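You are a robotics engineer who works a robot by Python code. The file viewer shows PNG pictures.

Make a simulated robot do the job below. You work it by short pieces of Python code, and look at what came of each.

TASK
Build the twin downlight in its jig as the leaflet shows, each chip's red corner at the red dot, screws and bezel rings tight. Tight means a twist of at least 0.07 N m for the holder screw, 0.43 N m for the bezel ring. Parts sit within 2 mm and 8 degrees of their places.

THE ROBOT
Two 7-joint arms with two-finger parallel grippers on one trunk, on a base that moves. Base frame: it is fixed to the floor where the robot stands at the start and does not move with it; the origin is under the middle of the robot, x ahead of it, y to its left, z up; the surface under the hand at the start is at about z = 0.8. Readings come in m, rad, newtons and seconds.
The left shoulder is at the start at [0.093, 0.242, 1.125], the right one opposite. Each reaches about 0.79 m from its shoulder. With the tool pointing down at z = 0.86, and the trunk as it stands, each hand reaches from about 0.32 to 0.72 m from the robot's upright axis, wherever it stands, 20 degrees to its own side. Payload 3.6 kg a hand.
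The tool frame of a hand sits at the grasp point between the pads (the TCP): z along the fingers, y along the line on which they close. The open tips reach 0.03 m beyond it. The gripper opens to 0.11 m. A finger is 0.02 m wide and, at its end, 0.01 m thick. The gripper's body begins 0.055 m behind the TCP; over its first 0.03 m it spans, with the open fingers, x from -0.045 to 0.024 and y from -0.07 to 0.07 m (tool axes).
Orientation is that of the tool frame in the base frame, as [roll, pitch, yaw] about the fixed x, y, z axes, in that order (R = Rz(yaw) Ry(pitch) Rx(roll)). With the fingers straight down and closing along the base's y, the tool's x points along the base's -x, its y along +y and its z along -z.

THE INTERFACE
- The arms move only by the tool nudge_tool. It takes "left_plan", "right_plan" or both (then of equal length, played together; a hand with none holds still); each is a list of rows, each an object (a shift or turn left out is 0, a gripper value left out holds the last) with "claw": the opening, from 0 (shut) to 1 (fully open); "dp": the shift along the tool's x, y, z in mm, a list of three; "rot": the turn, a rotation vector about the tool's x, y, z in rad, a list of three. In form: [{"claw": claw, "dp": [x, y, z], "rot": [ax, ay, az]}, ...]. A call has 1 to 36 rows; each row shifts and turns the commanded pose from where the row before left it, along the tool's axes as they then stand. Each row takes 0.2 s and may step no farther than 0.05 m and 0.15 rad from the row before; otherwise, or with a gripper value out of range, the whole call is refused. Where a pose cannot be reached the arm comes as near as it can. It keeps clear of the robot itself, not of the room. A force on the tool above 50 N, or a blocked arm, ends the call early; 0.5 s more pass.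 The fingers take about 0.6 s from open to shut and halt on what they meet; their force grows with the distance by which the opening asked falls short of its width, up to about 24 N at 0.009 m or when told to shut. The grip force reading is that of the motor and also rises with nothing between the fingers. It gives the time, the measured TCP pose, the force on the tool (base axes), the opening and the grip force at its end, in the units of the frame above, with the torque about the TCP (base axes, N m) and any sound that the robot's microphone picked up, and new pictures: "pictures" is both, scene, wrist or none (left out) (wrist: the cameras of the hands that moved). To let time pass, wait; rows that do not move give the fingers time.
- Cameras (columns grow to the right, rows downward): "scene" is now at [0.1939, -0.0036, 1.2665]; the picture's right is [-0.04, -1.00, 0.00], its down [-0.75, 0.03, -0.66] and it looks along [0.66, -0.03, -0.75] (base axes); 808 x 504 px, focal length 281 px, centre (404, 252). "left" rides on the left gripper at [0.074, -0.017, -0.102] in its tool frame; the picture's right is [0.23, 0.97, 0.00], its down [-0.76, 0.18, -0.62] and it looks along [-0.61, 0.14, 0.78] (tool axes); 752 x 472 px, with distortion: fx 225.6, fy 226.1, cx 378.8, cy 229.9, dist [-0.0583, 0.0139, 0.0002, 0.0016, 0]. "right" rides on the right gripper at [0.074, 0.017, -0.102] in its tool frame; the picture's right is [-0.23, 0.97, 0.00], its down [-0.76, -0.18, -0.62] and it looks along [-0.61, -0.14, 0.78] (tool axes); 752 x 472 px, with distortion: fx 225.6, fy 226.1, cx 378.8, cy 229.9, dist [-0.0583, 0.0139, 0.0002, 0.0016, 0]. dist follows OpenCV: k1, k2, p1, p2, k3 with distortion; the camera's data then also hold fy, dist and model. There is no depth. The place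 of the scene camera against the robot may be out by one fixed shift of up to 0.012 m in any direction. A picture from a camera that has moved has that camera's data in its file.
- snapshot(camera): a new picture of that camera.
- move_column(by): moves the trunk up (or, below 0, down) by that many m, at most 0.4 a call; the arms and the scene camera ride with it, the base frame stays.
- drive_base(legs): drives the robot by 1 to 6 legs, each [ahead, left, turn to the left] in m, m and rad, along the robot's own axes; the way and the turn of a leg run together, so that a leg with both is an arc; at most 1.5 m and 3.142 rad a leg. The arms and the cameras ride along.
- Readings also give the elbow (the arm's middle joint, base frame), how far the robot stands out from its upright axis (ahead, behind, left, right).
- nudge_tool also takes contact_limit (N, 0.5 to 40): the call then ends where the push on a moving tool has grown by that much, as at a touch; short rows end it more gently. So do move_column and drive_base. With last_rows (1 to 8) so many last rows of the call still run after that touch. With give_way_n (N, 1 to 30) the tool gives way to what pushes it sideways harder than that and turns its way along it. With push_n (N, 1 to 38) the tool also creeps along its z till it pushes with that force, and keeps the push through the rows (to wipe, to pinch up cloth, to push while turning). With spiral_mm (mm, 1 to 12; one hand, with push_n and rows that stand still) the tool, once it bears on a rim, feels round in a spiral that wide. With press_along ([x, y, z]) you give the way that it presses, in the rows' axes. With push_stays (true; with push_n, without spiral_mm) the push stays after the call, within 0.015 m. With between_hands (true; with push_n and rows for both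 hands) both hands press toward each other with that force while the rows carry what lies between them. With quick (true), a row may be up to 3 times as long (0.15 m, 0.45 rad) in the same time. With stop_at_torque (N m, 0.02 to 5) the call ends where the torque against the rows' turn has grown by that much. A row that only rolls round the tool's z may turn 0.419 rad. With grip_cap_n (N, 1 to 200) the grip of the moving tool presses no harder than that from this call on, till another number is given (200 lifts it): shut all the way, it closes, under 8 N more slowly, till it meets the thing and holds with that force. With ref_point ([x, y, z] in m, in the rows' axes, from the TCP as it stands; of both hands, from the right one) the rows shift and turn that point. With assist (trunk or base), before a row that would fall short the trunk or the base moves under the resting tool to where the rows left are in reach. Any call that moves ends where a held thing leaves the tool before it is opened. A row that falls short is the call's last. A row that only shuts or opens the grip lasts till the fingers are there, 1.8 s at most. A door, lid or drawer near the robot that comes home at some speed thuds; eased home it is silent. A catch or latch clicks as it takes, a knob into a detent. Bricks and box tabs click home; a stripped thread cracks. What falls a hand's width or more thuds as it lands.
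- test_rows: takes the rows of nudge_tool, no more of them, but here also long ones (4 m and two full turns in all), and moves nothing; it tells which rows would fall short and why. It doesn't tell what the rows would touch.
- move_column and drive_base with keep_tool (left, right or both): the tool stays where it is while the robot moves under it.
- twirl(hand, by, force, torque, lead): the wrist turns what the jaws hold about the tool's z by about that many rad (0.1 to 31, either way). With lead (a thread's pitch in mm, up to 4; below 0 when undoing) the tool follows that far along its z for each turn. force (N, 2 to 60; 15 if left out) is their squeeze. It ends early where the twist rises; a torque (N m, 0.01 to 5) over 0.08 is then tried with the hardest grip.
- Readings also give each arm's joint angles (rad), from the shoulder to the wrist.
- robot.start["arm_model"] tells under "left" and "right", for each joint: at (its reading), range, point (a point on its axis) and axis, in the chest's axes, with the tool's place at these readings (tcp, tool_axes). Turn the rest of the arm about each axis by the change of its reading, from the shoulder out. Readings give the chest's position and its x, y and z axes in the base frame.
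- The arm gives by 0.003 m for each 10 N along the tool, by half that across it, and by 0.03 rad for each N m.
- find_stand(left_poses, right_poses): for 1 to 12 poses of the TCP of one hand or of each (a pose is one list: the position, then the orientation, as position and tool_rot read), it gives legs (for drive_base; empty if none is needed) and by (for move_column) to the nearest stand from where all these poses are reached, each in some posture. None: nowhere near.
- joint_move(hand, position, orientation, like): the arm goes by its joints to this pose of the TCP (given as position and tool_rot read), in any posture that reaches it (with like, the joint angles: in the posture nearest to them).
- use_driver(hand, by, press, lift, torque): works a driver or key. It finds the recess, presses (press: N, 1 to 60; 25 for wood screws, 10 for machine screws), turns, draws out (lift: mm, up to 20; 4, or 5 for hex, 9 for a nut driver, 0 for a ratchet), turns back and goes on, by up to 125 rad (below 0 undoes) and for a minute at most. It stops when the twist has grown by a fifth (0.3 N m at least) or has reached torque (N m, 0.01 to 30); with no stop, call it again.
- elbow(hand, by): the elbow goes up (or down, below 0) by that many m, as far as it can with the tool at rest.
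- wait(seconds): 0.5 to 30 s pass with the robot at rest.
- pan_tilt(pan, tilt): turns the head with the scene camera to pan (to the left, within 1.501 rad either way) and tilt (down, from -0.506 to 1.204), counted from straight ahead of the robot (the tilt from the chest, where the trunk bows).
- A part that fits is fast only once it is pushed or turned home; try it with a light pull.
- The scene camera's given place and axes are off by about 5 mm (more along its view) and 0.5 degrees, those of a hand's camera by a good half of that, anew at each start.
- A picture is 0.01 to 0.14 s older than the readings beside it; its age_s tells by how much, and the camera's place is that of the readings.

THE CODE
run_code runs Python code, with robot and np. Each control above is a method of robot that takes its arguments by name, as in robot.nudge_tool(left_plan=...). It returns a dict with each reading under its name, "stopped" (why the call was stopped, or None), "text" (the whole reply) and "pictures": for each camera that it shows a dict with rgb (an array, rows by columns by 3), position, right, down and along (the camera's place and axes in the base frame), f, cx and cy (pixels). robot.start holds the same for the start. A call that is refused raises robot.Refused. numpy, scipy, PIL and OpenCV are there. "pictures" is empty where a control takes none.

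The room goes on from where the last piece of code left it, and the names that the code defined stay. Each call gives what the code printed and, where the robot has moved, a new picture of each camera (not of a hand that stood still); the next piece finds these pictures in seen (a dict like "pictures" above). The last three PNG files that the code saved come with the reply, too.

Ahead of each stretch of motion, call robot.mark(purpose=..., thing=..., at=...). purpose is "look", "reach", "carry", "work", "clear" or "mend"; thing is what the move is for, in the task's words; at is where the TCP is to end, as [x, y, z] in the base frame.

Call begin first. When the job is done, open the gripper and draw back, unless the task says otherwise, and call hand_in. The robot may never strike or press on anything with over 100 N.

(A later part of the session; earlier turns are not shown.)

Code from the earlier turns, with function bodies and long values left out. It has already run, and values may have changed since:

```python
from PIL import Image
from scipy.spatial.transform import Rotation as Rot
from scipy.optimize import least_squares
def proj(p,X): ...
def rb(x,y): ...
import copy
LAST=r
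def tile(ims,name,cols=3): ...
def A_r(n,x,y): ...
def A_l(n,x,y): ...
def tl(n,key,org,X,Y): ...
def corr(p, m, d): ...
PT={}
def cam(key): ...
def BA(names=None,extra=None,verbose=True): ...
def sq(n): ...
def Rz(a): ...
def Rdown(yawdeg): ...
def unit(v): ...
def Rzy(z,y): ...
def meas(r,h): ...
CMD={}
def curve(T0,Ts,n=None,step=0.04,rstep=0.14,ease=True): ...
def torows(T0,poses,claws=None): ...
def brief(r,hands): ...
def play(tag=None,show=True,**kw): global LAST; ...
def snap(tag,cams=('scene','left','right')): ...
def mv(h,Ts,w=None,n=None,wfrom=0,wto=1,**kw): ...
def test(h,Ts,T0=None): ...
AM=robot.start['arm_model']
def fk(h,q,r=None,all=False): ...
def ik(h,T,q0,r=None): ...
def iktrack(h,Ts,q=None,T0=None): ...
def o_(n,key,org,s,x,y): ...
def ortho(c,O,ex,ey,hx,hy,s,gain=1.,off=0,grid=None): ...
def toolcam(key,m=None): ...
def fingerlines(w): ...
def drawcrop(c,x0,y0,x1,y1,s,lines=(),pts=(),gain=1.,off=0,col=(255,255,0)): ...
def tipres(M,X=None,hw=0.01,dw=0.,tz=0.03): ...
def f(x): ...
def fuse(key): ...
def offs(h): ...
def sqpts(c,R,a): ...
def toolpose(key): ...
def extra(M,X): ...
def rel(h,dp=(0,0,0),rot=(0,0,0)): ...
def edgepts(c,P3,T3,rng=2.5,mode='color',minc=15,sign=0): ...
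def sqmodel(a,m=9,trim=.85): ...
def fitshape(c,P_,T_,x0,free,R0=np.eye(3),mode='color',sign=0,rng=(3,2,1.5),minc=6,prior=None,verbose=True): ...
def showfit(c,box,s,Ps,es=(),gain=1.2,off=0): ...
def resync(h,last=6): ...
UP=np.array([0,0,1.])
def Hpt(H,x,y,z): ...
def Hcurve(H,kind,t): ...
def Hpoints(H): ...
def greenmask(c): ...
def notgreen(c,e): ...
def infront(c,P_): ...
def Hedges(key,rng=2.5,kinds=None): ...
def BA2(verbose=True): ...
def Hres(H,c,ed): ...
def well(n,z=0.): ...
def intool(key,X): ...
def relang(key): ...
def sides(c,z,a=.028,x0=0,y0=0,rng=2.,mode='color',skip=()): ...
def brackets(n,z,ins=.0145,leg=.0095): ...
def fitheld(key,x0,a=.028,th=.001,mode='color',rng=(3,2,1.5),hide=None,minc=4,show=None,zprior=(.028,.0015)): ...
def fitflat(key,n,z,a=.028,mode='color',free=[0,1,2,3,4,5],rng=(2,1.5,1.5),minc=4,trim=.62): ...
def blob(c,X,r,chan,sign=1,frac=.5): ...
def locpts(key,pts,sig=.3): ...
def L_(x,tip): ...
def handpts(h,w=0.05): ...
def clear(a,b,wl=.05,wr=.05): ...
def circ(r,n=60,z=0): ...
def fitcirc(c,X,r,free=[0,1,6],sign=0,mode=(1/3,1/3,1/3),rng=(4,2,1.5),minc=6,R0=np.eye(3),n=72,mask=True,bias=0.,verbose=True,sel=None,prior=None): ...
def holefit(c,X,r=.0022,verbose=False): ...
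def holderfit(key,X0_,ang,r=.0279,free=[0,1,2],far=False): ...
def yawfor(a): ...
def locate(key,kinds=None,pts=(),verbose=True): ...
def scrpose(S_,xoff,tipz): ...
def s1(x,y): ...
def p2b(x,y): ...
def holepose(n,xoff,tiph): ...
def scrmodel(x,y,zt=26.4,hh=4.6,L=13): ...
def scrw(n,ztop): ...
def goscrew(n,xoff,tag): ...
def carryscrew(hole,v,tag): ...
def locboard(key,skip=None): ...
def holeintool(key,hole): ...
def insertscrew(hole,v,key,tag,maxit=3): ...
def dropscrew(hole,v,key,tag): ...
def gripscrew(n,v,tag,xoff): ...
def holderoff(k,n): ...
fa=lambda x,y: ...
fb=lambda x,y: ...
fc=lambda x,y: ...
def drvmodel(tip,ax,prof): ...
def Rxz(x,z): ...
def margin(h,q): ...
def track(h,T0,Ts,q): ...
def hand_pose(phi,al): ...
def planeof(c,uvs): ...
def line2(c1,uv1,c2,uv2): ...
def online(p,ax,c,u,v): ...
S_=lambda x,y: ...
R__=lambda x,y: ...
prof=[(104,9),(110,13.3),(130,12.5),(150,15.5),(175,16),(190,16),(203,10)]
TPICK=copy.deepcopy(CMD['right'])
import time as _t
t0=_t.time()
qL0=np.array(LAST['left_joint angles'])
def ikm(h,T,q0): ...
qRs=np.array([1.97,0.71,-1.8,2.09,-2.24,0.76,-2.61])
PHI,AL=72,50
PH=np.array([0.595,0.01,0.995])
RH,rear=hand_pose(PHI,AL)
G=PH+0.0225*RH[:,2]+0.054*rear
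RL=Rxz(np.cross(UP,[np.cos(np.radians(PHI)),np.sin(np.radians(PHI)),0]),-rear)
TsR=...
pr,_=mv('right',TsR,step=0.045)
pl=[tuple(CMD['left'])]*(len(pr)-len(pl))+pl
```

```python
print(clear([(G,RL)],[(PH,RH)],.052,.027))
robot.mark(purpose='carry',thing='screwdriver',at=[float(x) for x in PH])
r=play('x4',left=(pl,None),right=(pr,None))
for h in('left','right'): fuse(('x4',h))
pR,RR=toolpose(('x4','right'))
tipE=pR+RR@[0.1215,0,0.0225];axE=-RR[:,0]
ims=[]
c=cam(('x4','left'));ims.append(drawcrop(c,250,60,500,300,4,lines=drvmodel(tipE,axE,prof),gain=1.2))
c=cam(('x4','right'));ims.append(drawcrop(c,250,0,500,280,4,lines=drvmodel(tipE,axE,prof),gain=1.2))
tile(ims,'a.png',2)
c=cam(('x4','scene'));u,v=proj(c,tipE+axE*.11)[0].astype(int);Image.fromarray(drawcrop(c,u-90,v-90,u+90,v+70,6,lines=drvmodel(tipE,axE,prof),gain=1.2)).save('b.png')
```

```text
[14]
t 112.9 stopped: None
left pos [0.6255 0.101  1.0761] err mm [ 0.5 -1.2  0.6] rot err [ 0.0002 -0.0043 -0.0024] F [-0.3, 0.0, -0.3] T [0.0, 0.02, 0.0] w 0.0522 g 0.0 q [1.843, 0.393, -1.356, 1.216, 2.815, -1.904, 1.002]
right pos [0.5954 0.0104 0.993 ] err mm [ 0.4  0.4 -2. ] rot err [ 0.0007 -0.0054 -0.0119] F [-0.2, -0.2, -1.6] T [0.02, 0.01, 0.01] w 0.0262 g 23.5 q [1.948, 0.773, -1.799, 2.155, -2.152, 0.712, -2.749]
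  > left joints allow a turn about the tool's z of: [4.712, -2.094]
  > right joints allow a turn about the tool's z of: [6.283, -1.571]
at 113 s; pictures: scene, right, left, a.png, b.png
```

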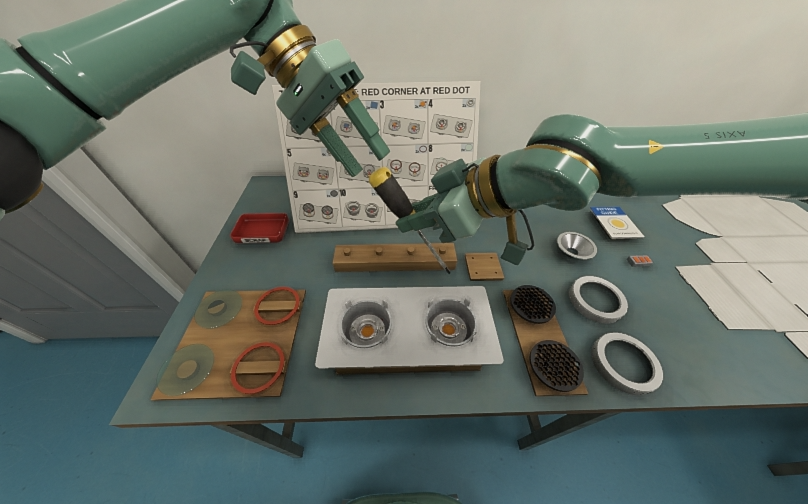

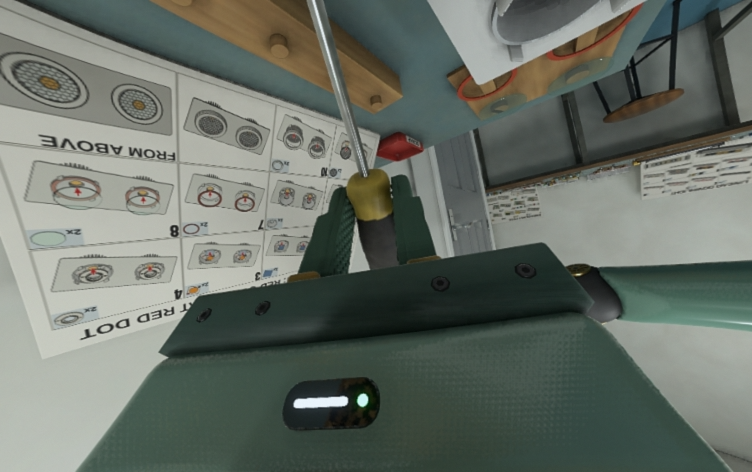

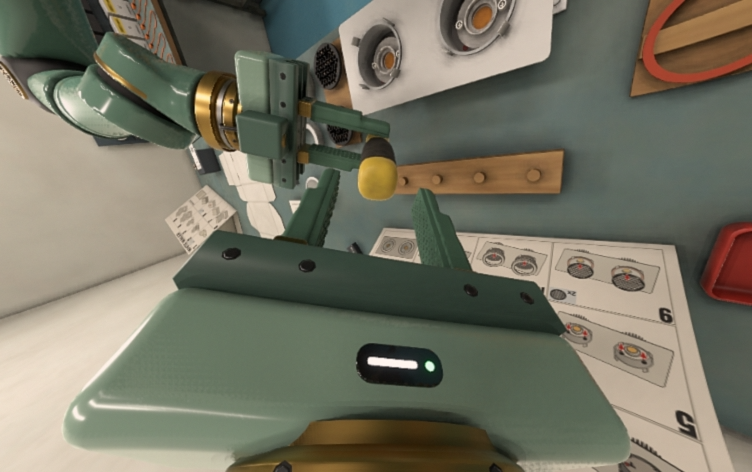

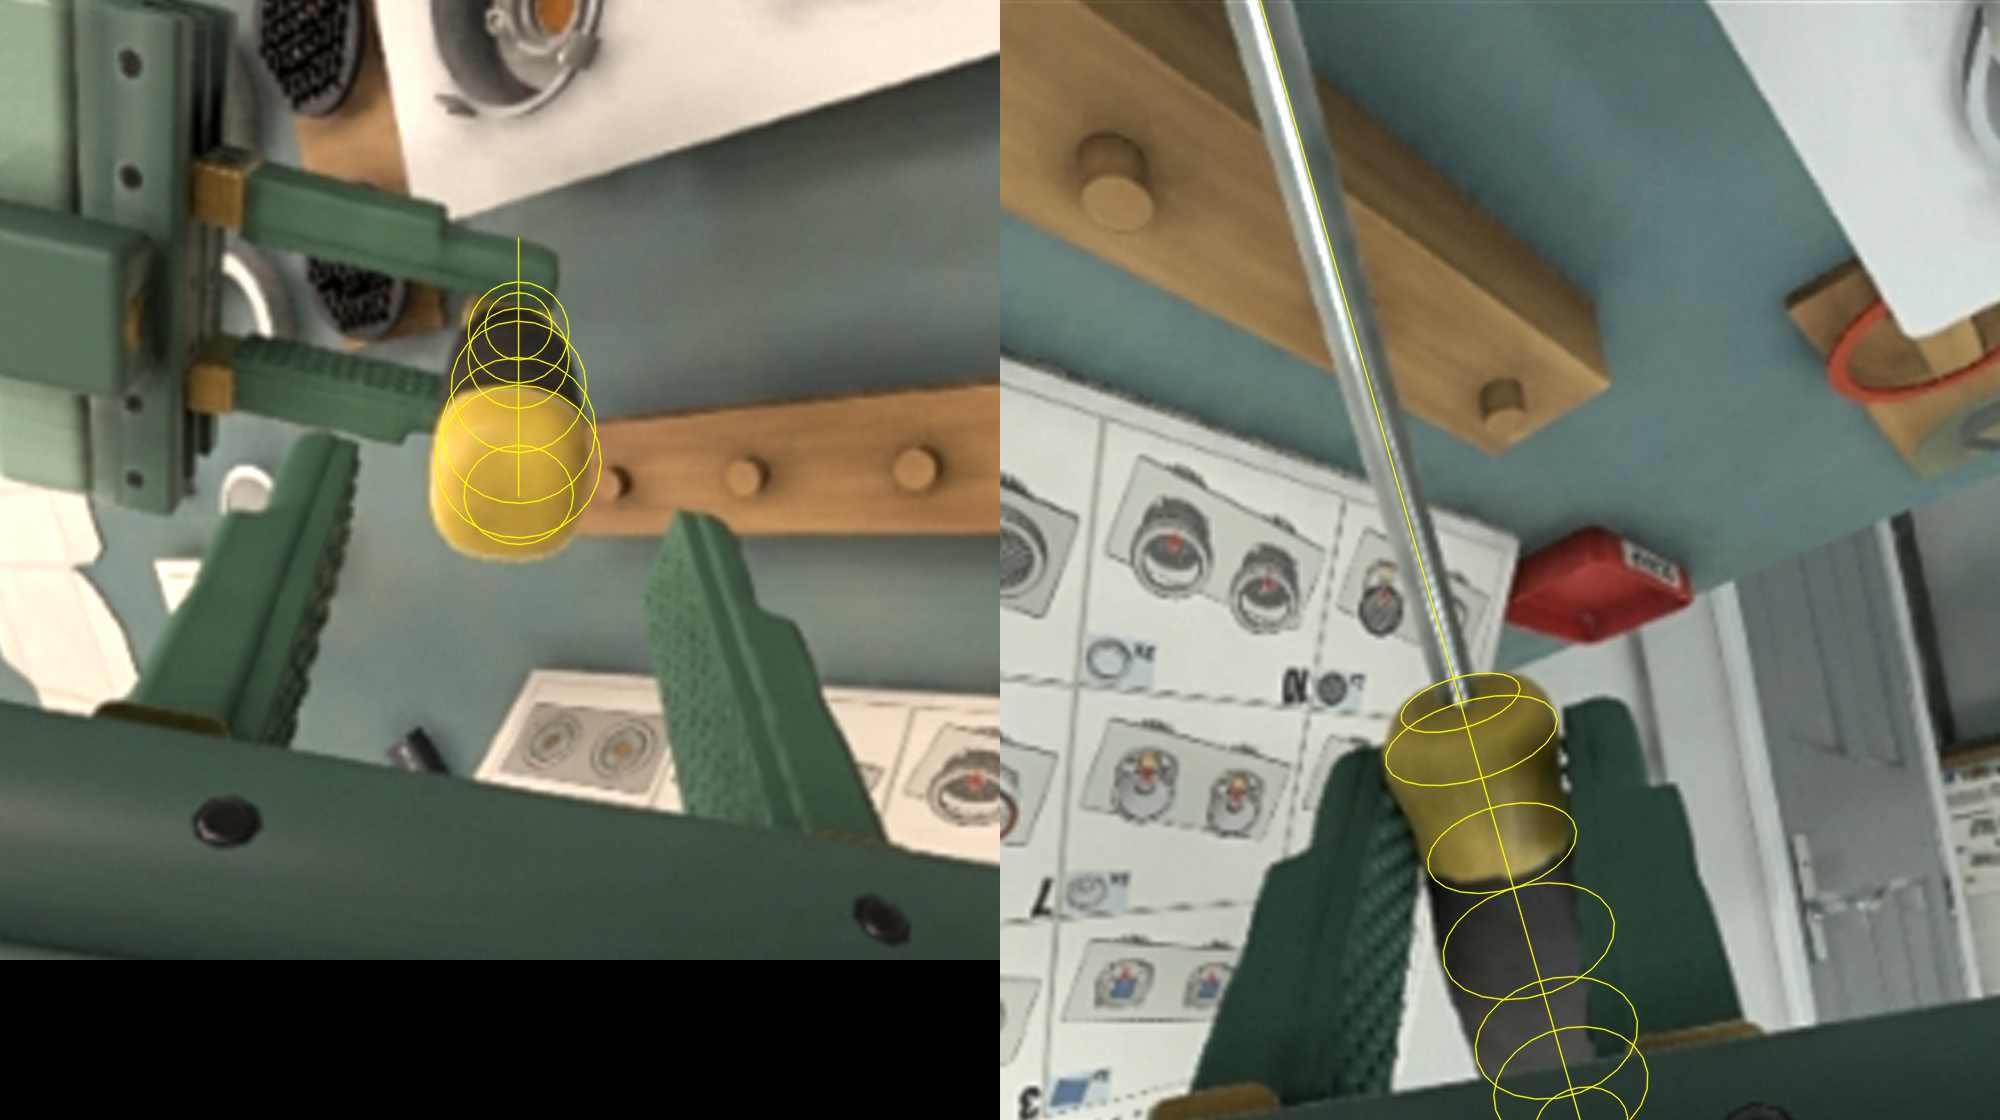

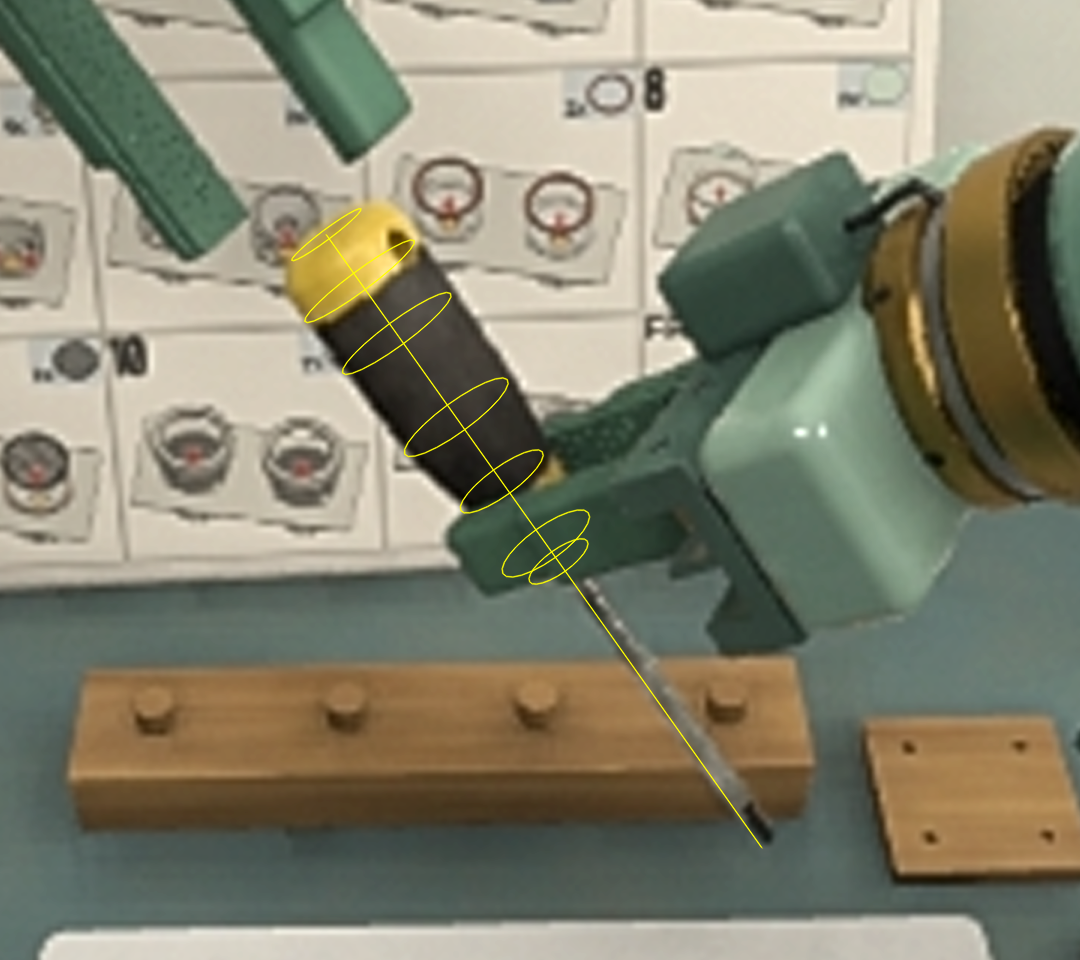

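```python
def loc(key,**k):
    try: return locate(key,**k)
    except KeyError as e:
        if key[1]!='scene': raise
u0,v0=u-90,v-90
loc(('x4','scene'));loc(('x4','left'))
cs=cam(('x4','scene'));cr=cam(('x4','right'));cl_=cam(('x4','left'))
S_=lambda x,y:(u0+x/6,v0+y/6);R__=lambda x,y:(250+(x-1000)/4,y/4)
p,ax=line2(cs,[S_(768,841),S_(590,588),S_(512,484),S_(368,284)],cr,[R__(1261,0),R__(1461,695),R__(1475,742)])
if ax@rear<0: ax=-ax
tip=online(p,ax,cs,*S_(768,841));print(tip,ax,rear)
print('in right',intool(('x4','right'),tip),toolpose(('x4','right'))[1].T@ax)
print('in left',intool(('x4','left'),tip),intool(('x4','left'),tip+.175*ax),toolpose(('x4','left'))[1].T@ax)
print('junction s',(online(p,ax,cr,*R__(1463,703))-tip)@ax, 'rear', (online(p,ax,cs,*S_(325,222))-tip)@ax)
prof=[(104,9),(110,13.3),(130,12.5),(150,15.5),(175,16),(192,16),(205,11)]
ims=[drawcrop(cl_,330,110,430,220,8,lines=drvmodel(tip,ax,prof),gain=1.2),drawcrop(cs,u-50,v-70,u+60,v+60,7,lines=drvmodel(tip,ax,prof),gain=1.2)]
tile(ims,'a.png',2)
```

```text
locate ('x4', 'scene') [ 0.06 -0.43 -0.03 -0.79  1.18  4.31] {'rimL': 67, 'rimR': 67, 'pN': 25, 'pF': 25, 'pL': 12, 'pR': 12} med px 0.08
locate ('x4', 'left') [-1.98  0.26 -1.36  0.52  0.1   5.14] {'rimL': 34, 'rimR': 64, 'pN': 6, 'pF': 23, 'pL': 4, 'pR': 11} med px 0.08
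[ 0.5752 -0.0475  0.8904] [0.202  0.6162 0.7612] [0.1986 0.6113 0.766 ]
in right [119.1631   0.6005  18.9141] [-0.9999  0.003   0.0104]
in left [  0.839   -2.3877 241.7272] [-0.2652 -0.8898 66.7371] [-0.0063  0.0086 -0.9999]
junction s 0.10096487423629957 rear 0.20315645185400497
at 113 s; pictures: a.png
```

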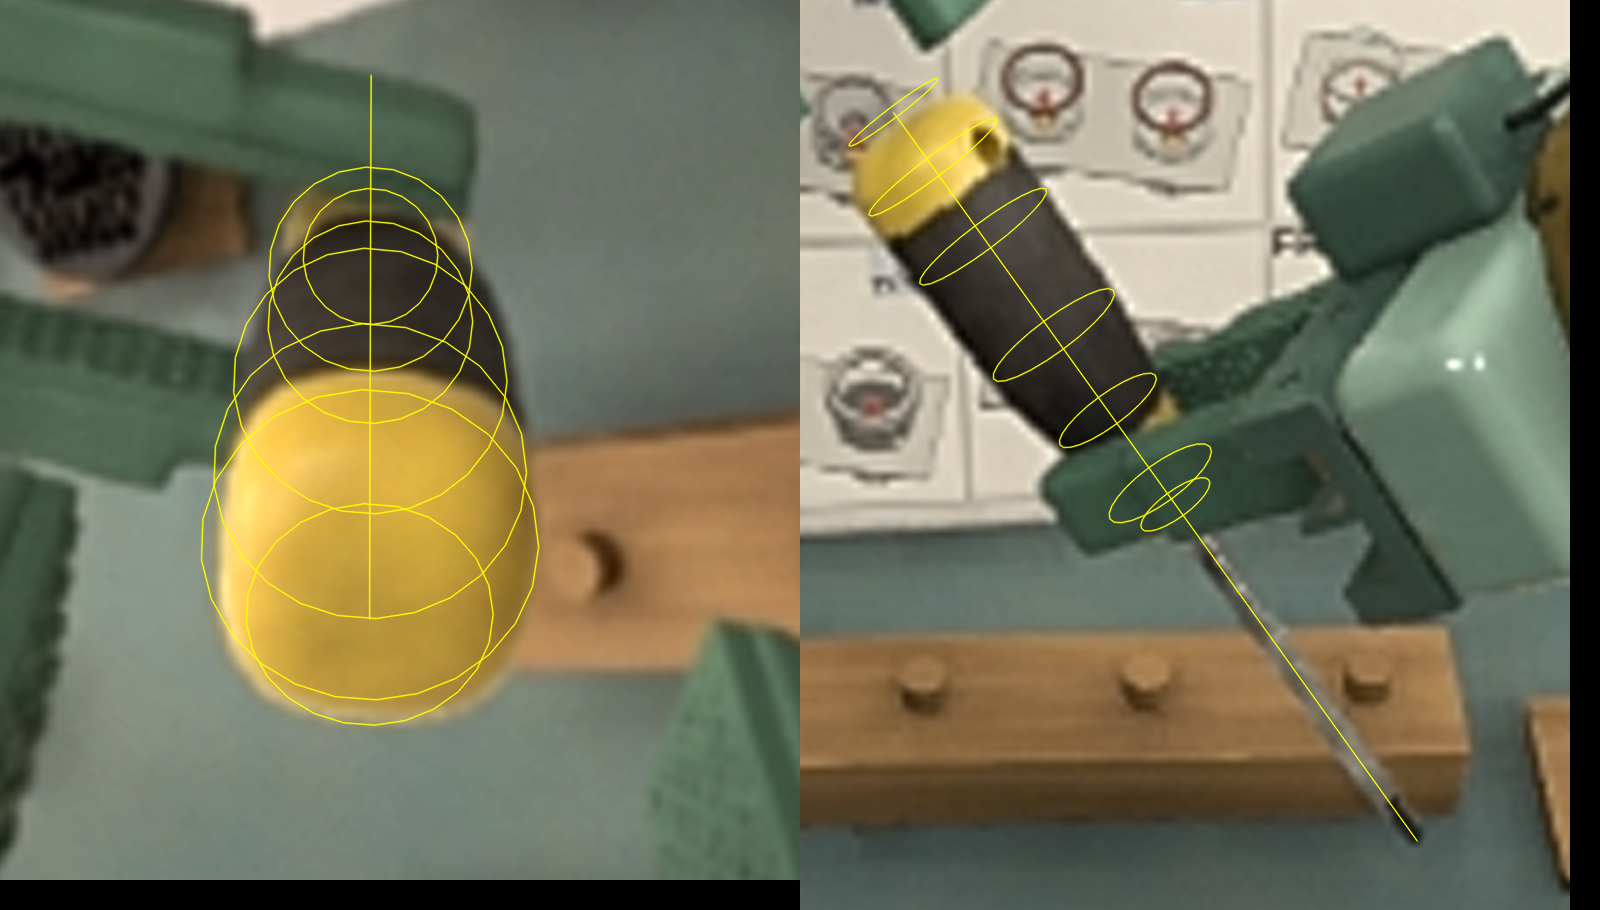

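```python
T=rel('left',(-0.2,-0.6,68.5),(0.007,0.005,0))
robot.mark(purpose='reach',thing='screwdriver',at=[float(x) for x in T[0]])
r=play('x5',left=mv('left',[T],w=0.044,n=4,wfrom=.5))
loc(('x5','scene'));loc(('x5','left'));fuse(('x5','right'))
print('in left',intool(('x5','left'),tip),intool(('x5','left'),tip+.175*ax),toolpose(('x5','left'))[1].T@ax)
prof=[(101,9),(108,13.3),(128,12.5),(148,15.3),(175,15.3),(190,15),(202,10)]
cs=cam(('x5','scene'));cl_=cam(('x5','left'))
ims=[drawcrop(cl_,300,110,460,280,6,lines=drvmodel(tip,ax,prof),gain=1.2),drawcrop(cs,u-60,v-90,u+60,v+60,7,lines=drvmodel(tip,ax,prof),gain=1.2)]
tile(ims,'a.png',2)
```

```text
t 114.3 stopped: None
left pos [0.6117 0.0589 1.0216] err mm [ 0.3 -0.9 -1.8] rot err [ 0.0006  0.     -0.0062] F [-0.5, 0.3, 1.1] T [-0.01, -0.03, 0.0] w 0.0437 g 0.2 q [1.733, 0.36, -1.36, 1.323, 2.656, -1.74, 0.979]
  > left joints allow a turn about the tool's z of: [4.712, -2.269]
locate ('x5', 'scene') [-0.06 -0.07 -0.05 -0.81  1.14  4.42] {'rimL': 67, 'rimR': 66, 'pN': 25, 'pF': 25, 'pL': 12, 'pR': 12} med px 0.09
locate ('x5', 'left') [-0.81  0.35 -0.4   0.77  0.51  4.26] {'rimL': 30, 'rimR': 65, 'pN': 4, 'pF': 24, 'pL': 3, 'pR': 12} med px 0.08
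in left [ -0.2918  -1.4627 173.732 ] [ 0.4588 -1.3034 -1.2663] [ 0.0043  0.0009 -1.    ]
at 114 s; pictures: scene, left, a.png
```

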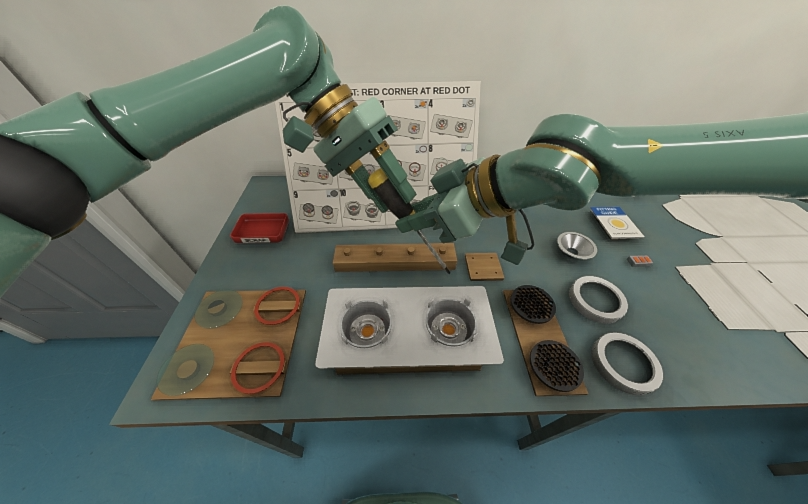

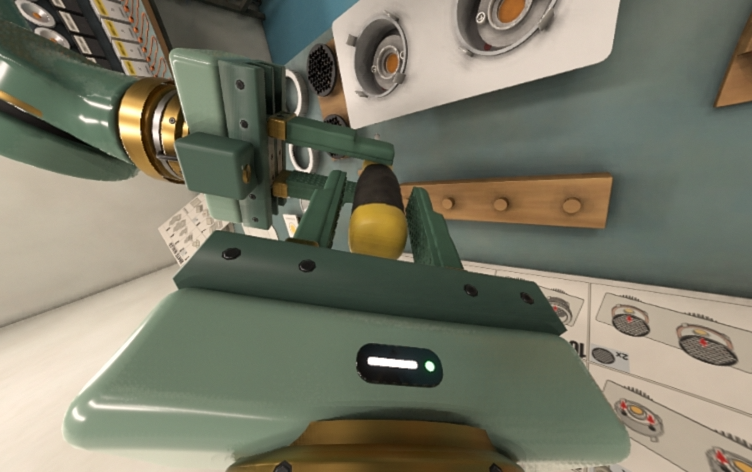

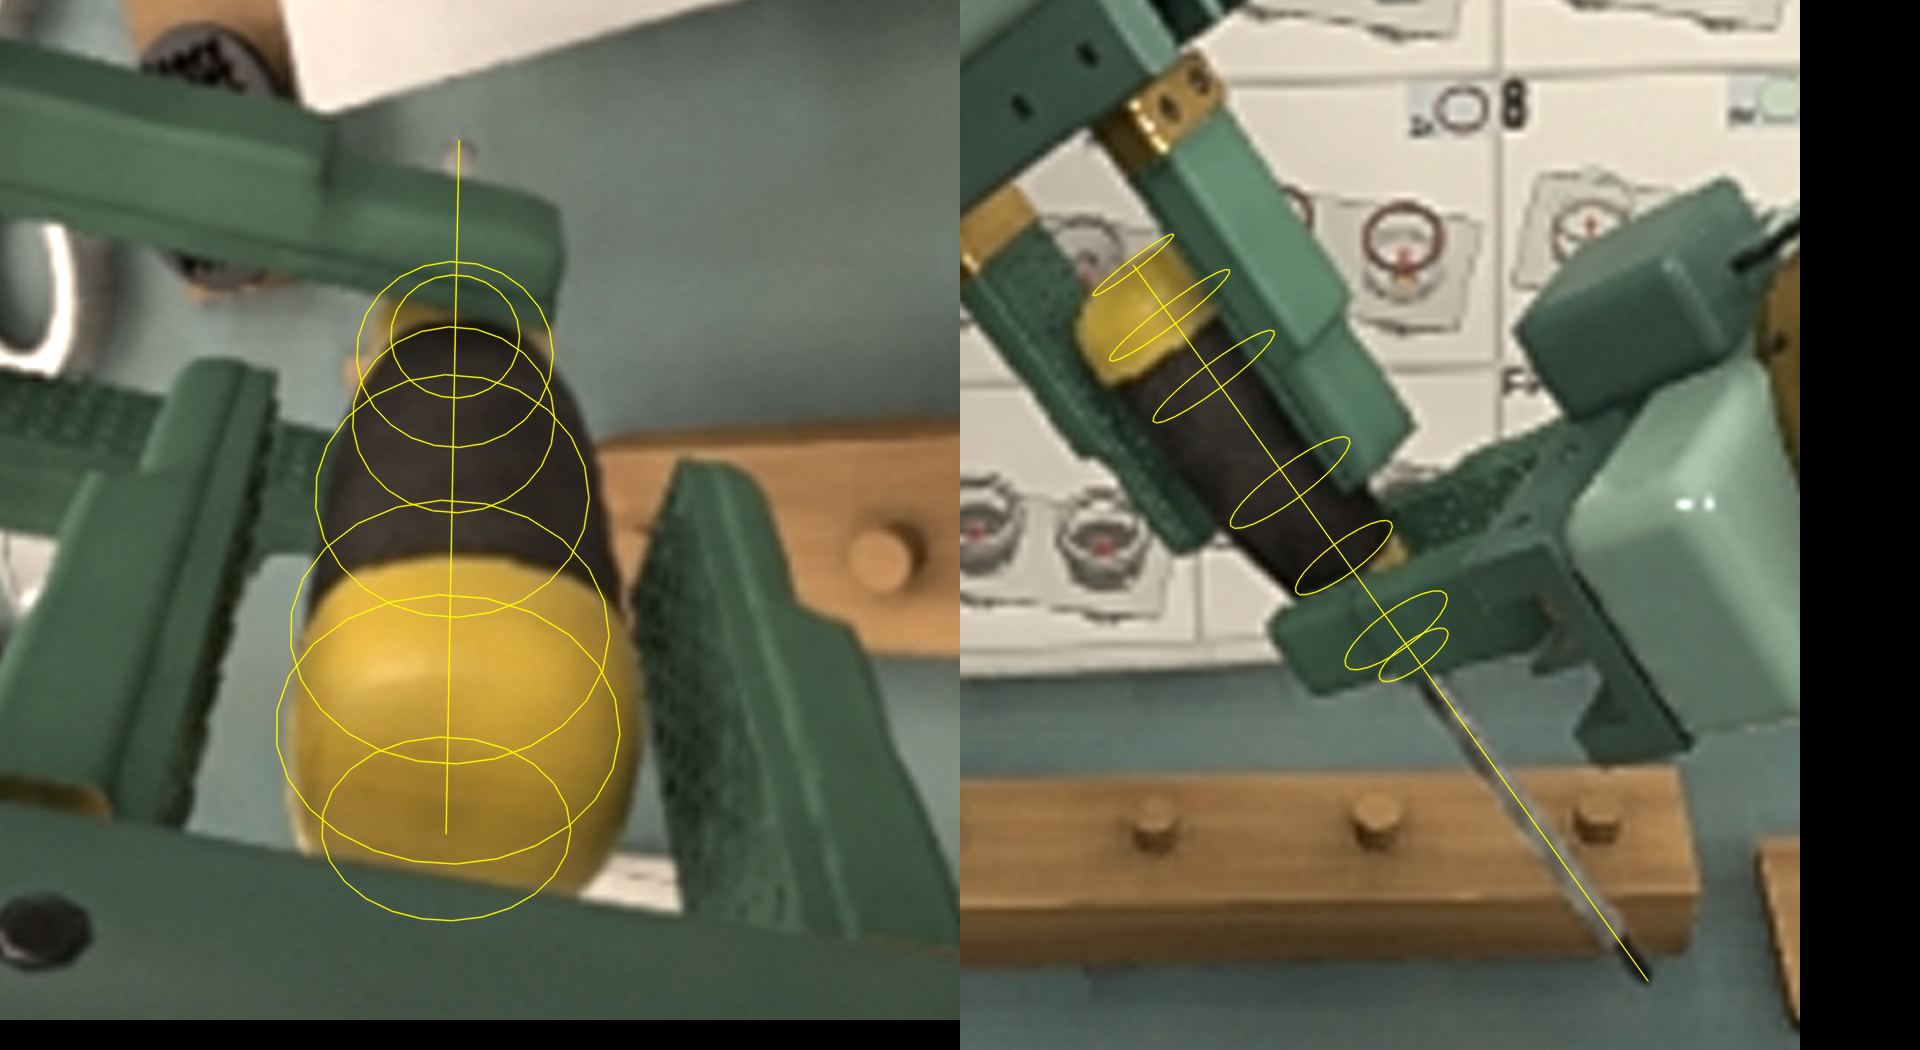

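```python
T=tuple(CMD['left'])
r=play('x6',left=([T],[0.0]),grip_cap_n=200)
print(r['right_contact_force'],r['right_wrist_torque'],r['right_gripper_width'])
```

```text
t 115.4 stopped: None
left pos [0.6113 0.059  1.0215] err mm [-0.1 -0.8 -1.9] rot err [ 0.0009 -0.0022 -0.0032] F [2.1, 0.4, 1.0] T [-0.06, 0.07, 0.04] w 0.0289 g 24.5 q [1.733, 0.363, -1.36, 1.328, 2.653, -1.735, 0.981]
  > left joints allow a turn about the tool's z of: [4.712, -2.269]
[-2.8, 0.8, -1.5] [0.03, -0.14, 0.03] 0.0261
at 115 s; pictures: scene, left
```

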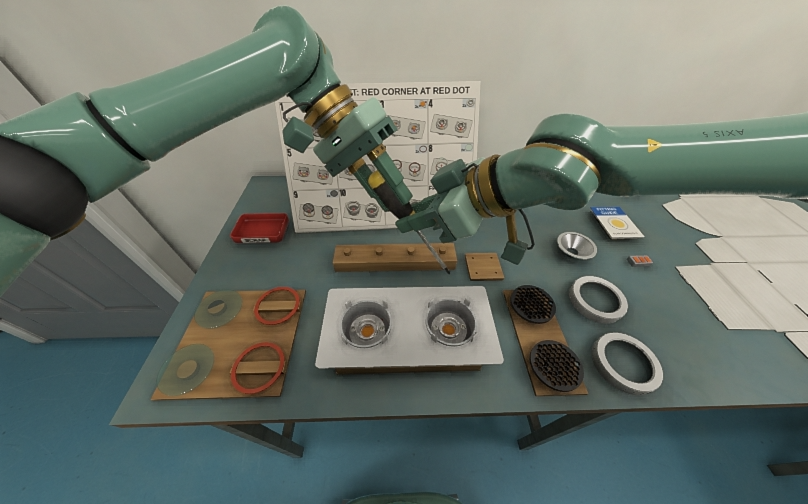

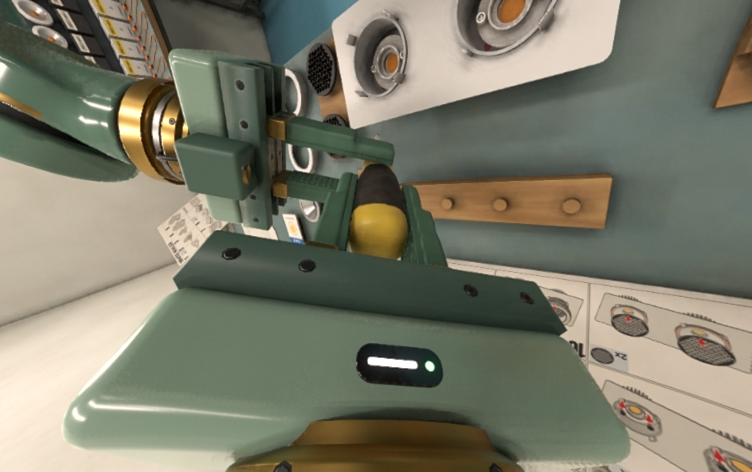

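```python
THL=copy.deepcopy(CMD['left']);THR=copy.deepcopy(CMD['right'])
TIP=np.array([0,0,0.174])
def tippose(t,R): return (np.array(t)-R@TIP,R)
WAITR=(np.array([0.665,-0.17,1.03]),hand_pose(25,35)[0])
pr,_=mv('right',[rel('right',(0,0,-25)),rel('right',(0,0,-55)),(np.array([0.62,-0.10,1.04]),hand_pose(52,44)[0]),WAITR])
pr=[tuple(CMD['right'])]+pr;cr_=[0.046]+[None]*(len(pr)-1)
RV=Rdown(-18)
t0_=CMD['left'][0]+CMD['left'][1]@TIP
Rm=Rot.from_matrix([CMD['left'][1],RV]).mean().as_matrix()
hd=PT['hLL']+[0,0,0.0138]
TsL=[tippose([0.53,0.03,0.912],Rm),tippose(hd+[0.003,-0.003,0.05],RV),tippose(hd+[0,0,0.018],RV)]
pl,_=mv('left',TsL)
pl=[tuple(CMD['left'])]*4+pl
print(len(pl),len(pr));print(np.round([np.r_[p,p+R@TIP] for p,R in pl],3));print(np.round([p for p,R in pr],3))
print(clear(pl,pr,.029,.046))
n=max(len(pl),len(pr));pl+=[pl[-1]]*(n-len(pl));cr_+=[None]*(n-len(pr));pr+=[pr[-1]]*(n-len(pr))
print(robot.test_rows(left_plan=torows(CMD['left'],pl),right_plan=torows(CMD['right'],pr))['text'])
for k in('hLL','hLR','hRL','hRR'):
    print(k,PT[k],[int(clear([tippose(PT[k]+[0,0,.014],Rdown(y))],[WAITR],.029,.046)[0]) for y in range(0,360,45)])
```

```text
11 10
[[ 0.611  0.06   1.023  0.576 -0.047  0.891]
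 [ 0.611  0.06   1.023  0.576 -0.047  0.891]
 [ 0.611  0.06   1.023  0.576 -0.047  0.891]
 [ 0.611  0.06   1.023  0.576 -0.047  0.891]
 [ 0.598  0.069  1.041  0.566 -0.026  0.9  ]
 [ 0.574  0.082  1.064  0.549  0.005  0.91 ]
 [ 0.549  0.087  1.075  0.53   0.03   0.912]
 [ 0.515  0.087  1.079  0.503  0.051  0.909]
 [ 0.481  0.088  1.081  0.477  0.073  0.907]
 [ 0.469  0.089  1.073  0.469  0.089  0.899]
 [ 0.468  0.091  1.049  0.468  0.091  0.875]]
[[ 0.595  0.01   0.995]
 [ 0.589 -0.007  1.01 ]
 [ 0.582 -0.034  1.031]
 [ 0.592 -0.06   1.037]
 [ 0.61  -0.085  1.039]
 [ 0.624 -0.107  1.04 ]
 [ 0.637 -0.127  1.039]
 [ 0.648 -0.146  1.037]
 [ 0.66  -0.162  1.033]
 [ 0.665 -0.17   1.03 ]]
[ 20  20  30  46  69 106 107 124 150 158 160]
every row is in reach
hLL [0.4676 0.091  0.8432] [158, 166, 133, 145, 166, 159, 173, 181]
hLR [0.4761 0.0478 0.8432] [115, 123, 91, 102, 123, 117, 130, 142]
hRL [ 0.4925 -0.035   0.8432] [33, 42, 22, 20, 46, 42, 48, 72]
hRR [ 0.5011 -0.0782  0.8432] [8, 8, 2, 3, 26, 6, 5, 36]
at 115 s; pictures: scene
```

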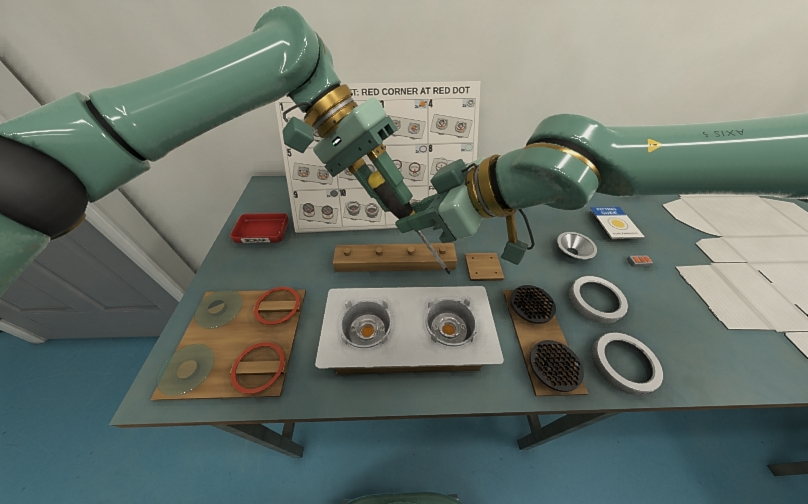

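```python
WAITR=(np.array([0.68,-0.26,1.02]),hand_pose(22,22)[0])
for k in('hRL','hRR'):
    print(k,PT[k],[int(clear([tippose(PT[k]+[0,0,.014],Rdown(y))],[WAITR],.029,.046)[0]) for y in range(0,360,45)])
pr,_=mv('right',[rel('right',(0,0,-25)),rel('right',(0,0,-55)),(np.array([0.62,-0.12,1.04]),hand_pose(54,42)[0]),WAITR])
pr=[tuple(CMD['right'])]+pr;cr_=[0.046]+[None]*(len(pr)-1)
TsL=[tippose([0.53,0.03,0.916],Rm),tippose(hd+[0.003,-0.003,0.052],RV),tippose(hd+[0,0,0.016],RV)]
pl,_=mv('left',TsL,step=0.033)
pl=[tuple(CMD['left'])]*4+pl
n=max(len(pl),len(pr));pl+=[pl[-1]]*(n-len(pl));cr_+=[None]*(n-len(pr));pr+=[pr[-1]]*(n-len(pr))
print(np.round([np.r_[p,p+R@TIP,q] for (p,R),(q,_) in zip(pl,pr)],3))
print(clear(pl,pr,.029,.046))
print(robot.test_rows(left_plan=torows(CMD['left'],pl),right_plan=torows(CMD['right'],pr))['text'])
q=iktrack('right',[WAITR])
```

```text
hRL [ 0.4925 -0.035   0.8432] [118, 126, 94, 105, 127, 122, 134, 152]
hRR [ 0.5011 -0.0782  0.8432] [76, 85, 57, 62, 88, 85, 91, 115]
[[ 0.611  0.06   1.023  0.576 -0.047  0.891  0.595  0.01   0.995]
 [ 0.611  0.06   1.023  0.576 -0.047  0.891  0.589 -0.008  1.011]
 [ 0.611  0.06   1.023  0.576 -0.047  0.891  0.582 -0.035  1.032]
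 [ 0.611  0.06   1.023  0.576 -0.047  0.891  0.594 -0.069  1.037]
 [ 0.6    0.068  1.041  0.567 -0.029  0.9    0.613 -0.105  1.04 ]
 [ 0.58   0.08   1.063  0.553 -0.002  0.912  0.627 -0.136  1.04 ]
 [ 0.558  0.086  1.077  0.537  0.022  0.917  0.64  -0.166  1.038]
 [ 0.531  0.087  1.081  0.516  0.042  0.913  0.652 -0.195  1.036]
 [ 0.497  0.088  1.082  0.488  0.062  0.91   0.664 -0.222  1.031]
 [ 0.473  0.088  1.083  0.471  0.083  0.909  0.675 -0.248  1.024]
 [ 0.468  0.09   1.067  0.468  0.09   0.893  0.68  -0.26   1.02 ]
 [ 0.468  0.091  1.047  0.468  0.091  0.873  0.68  -0.26   1.02 ]]
[ 20  20  30  54  88 131 145 168 202 232 242 244]
every row is in reach
[ 0.68 -0.26  1.02] [ 2.31  1.16 -1.99  1.98 -2.    1.48 -2.94] err 0.0 elbow [ 0.429 -0.51   1.192]
at 115 s; pictures: scene
```

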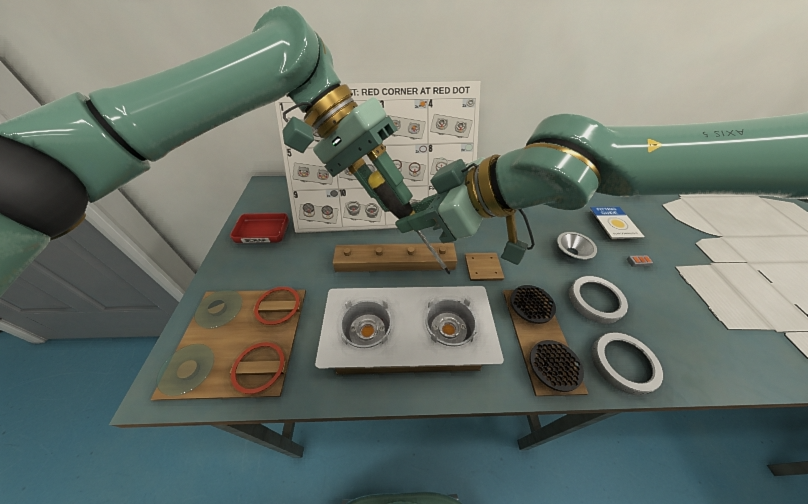

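```python
WAITR=(np.array([0.69,-0.275,1.0]),hand_pose(10,18)[0])
print([int(clear([tippose(PT['hRR']+[0,0,.014],Rdown(y))],[WAITR],.029,.046)[0]) for y in range(0,360,45)])
pr,_=mv('right',[rel('right',(0,0,-25)),rel('right',(0,0,-55)),(np.array([0.62,-0.12,1.035]),hand_pose(52,42)[0]),WAITR])
pr=[tuple(CMD['right'])]+pr;cr_=[0.046]+[None]*(len(pr)-1)
n=max(len(pl),len(pr));pl+=[pl[-1]]*(n-len(pl));cr_+=[None]*(n-len(pr));pr+=[pr[-1]]*(n-len(pr))
t_=robot.test_rows(left_plan=torows(CMD['left'],pl),right_plan=torows(CMD['right'],pr))['text'];print(t_,clear(pl,pr,.029,.046))
assert t_.startswith('every row')
robot.mark(purpose='carry',thing='screwdriver',at=[float(x) for x in pl[-1][0]])
r=play('y1',left=(pl,None),right=(pr,cr_))
loc(('y1','scene'));loc(('y1','left'))
pL,RL_=toolpose(('y1','left'));tipE=pL+RL_@TIP;print(tipE-hd,RL_[:,2])
ims=[]
for k,hs in((('y1','left'),30),(('y1','scene'),30)):
    c=cam(k);u,v=np.round(proj(c,hd+[0,0,.008])[0]).astype(int);print(u-hs,v-hs)
    ims.append(drawcrop(c,u-hs,v-hs,u+hs,v+hs,14,pts=[tipE,hd],gain=1.2))
tile(ims,'a.png',2)
```

```text
[92, 102, 76, 75, 106, 97, 98, 114]
every row is in reach [ 20  20  32  55  90 130 143 166 199 224 243 254]
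t 118.5 stopped: None
left pos [0.4686 0.0915 1.0482] err mm [1.  0.5 1.2] rot err [-0.0037 -0.0093 -0.0014] F [0.2, 0.3, 0.2] T [-0.02, 0.01, 0.0] w 0.0289 g 23.8 q [2.183, 0.459, -1.625, 2.058, 2.522, -1.829, 1.635]
right pos [ 0.6904 -0.2766  0.9995] err mm [ 0.4 -1.6 -0.5] rot err [ 0.0039  0.0029 -0.0045] F [-0.2, -0.6, 0.6] T [-0.06, 0.02, 0.0] w 0.0464 g 0.1 q [2.239, 1.127, -1.972, 1.911, -2.059, 1.553, -2.791]
  > left joints allow a turn about the tool's z of: [5.236, -2.094]
  > right joints allow a turn about the tool's z of: [5.934, -0.175]
locate ('y1', 'scene') [ 0.19 -0.28 -0.47 -0.65  0.6   4.77] {'rimL': 66, 'rimR': 67, 'pN': 25, 'pF': 23, 'pL': 12, 'pR': 12} med px 0.1
locate ('y1', 'left') [-0.11 -0.68 -1.32  1.51  0.5   4.48] {'rimL': 56, 'rimR': 66, 'pN': 25, 'pF': 14, 'pL': 12, 'pR': 12} med px 0.06
[0.0025 0.0001 0.0157] [ 0.0095 -0.0016 -1.    ]
347 99
322 296
at 119 s; pictures: scene, right, left, a.png
```

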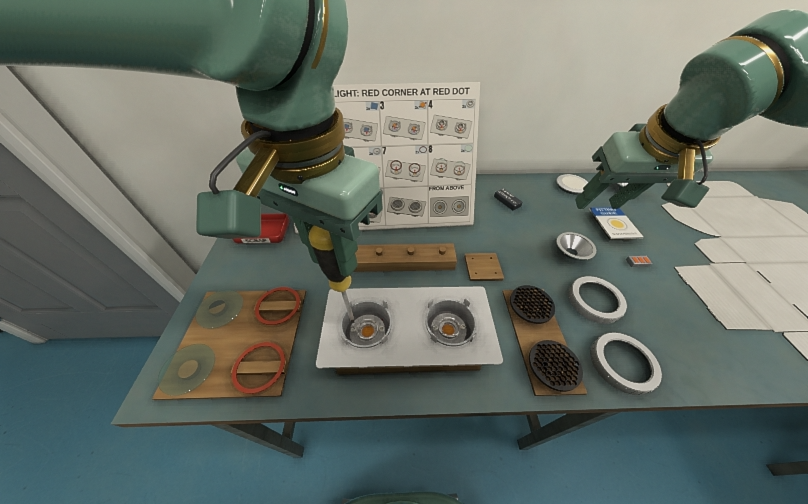

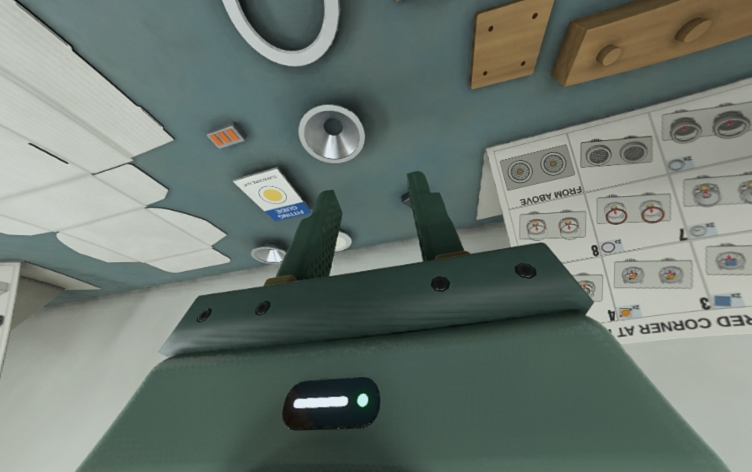

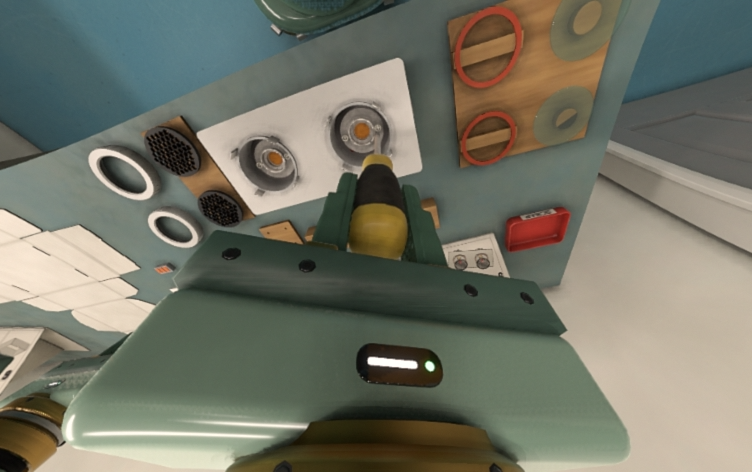

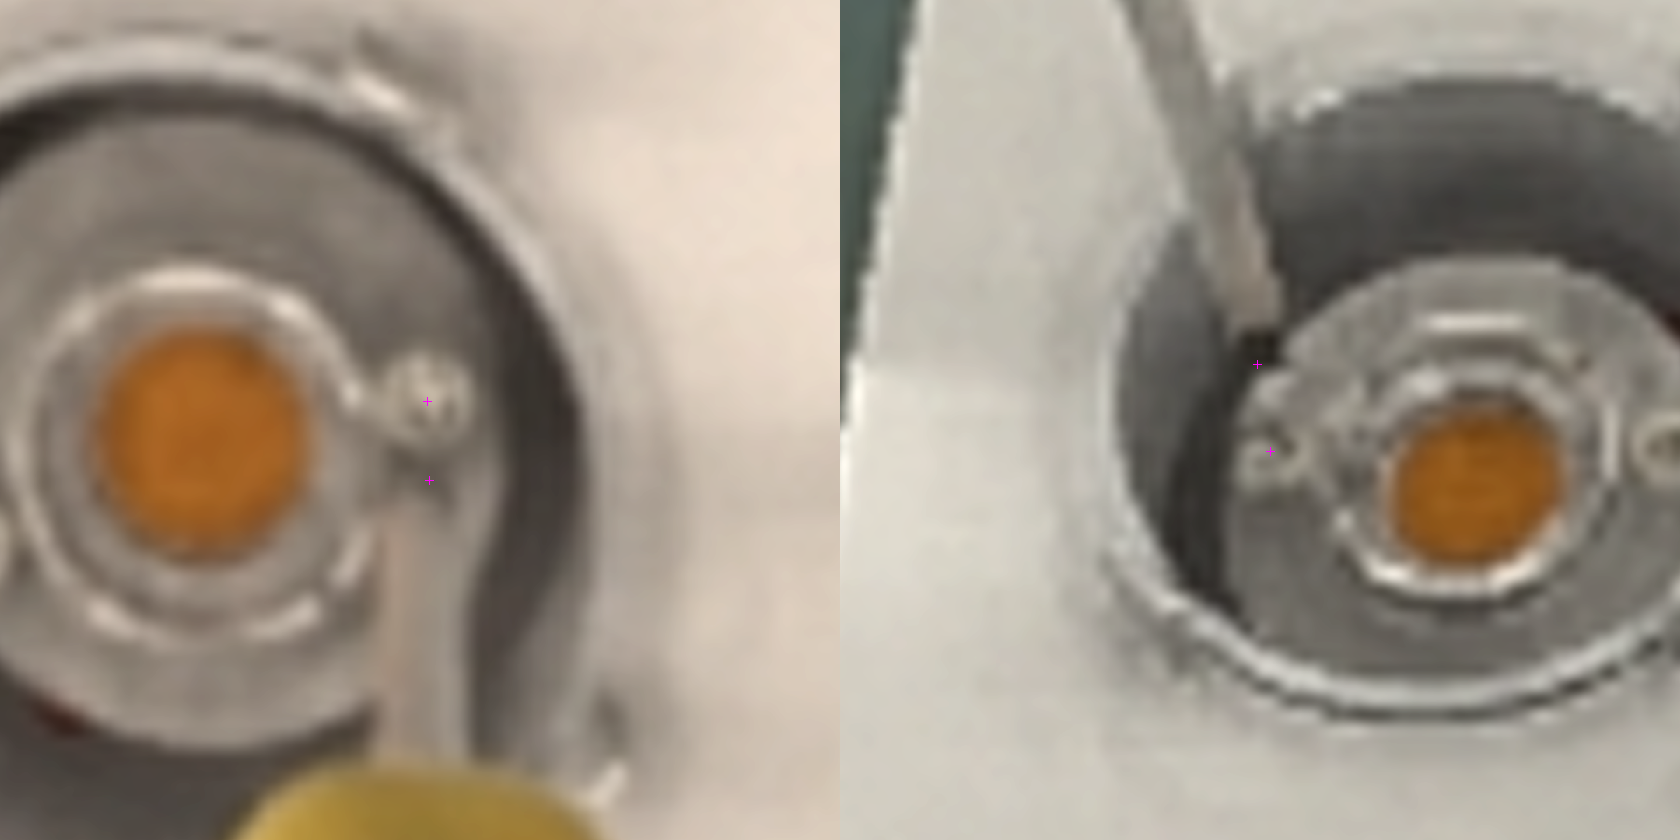

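```python
def shaftsil(c,tip,ax,s0,s1,r=0.003,n=12):
    out=[]
    for sg in(1,-1):
        P_=tip+np.outer(np.linspace(s0,s1,n),ax);nn=unit(np.cross(ax,P_[0]-c['position']));out.append(P_+sg*r*nn)
    return out
def showdrv(tag,tipT,axT=np.array([0,0,-1.]),hs=(22,26),s=16):
    pL,RL_=toolpose((tag,'left'));t=pL+RL_@tipT;a=RL_@axT;ims=[]
    for k in((tag,'left'),(tag,'scene')):
        c=cam(k);u,v=np.round(proj(c,t+a*.03)[0]).astype(int)
        L=shaftsil(c,t,a,.013,.10);L+=[np.array([L[0][0],t+a*0.001,L[1][0]])]
        ims.append(drawcrop(c,u-hs[0],v-hs[1],u+hs[0],v+hs[1],s,lines=L,gain=1.2))
    return ims
tile(showdrv('y1',np.array([0,-.0009,.174])),'a.png',2)
cs=cam(('y1','scene'));cl_=cam(('y1','left'))
p,ax=line2(cs,[(322+(1155-840)/14,296+0/14),(322+(1253-840)/14,296+320/14)],cl_,[(347+421/14,99+520/14),(347+418/14,99+750/14)])
if ax[2]<0: ax=-ax
for z in(.873,.9,.95):
    X=p+ax*(z-p[2])/ax[2];print(intool(('y1','left'),X))
```

```text
[ -0.7705  -0.5297 173.7073]
[ -0.4901  -0.5562 146.7033]
[ 0.0291 -0.6053 96.696 ]
at 119 s; pictures: a.png
```

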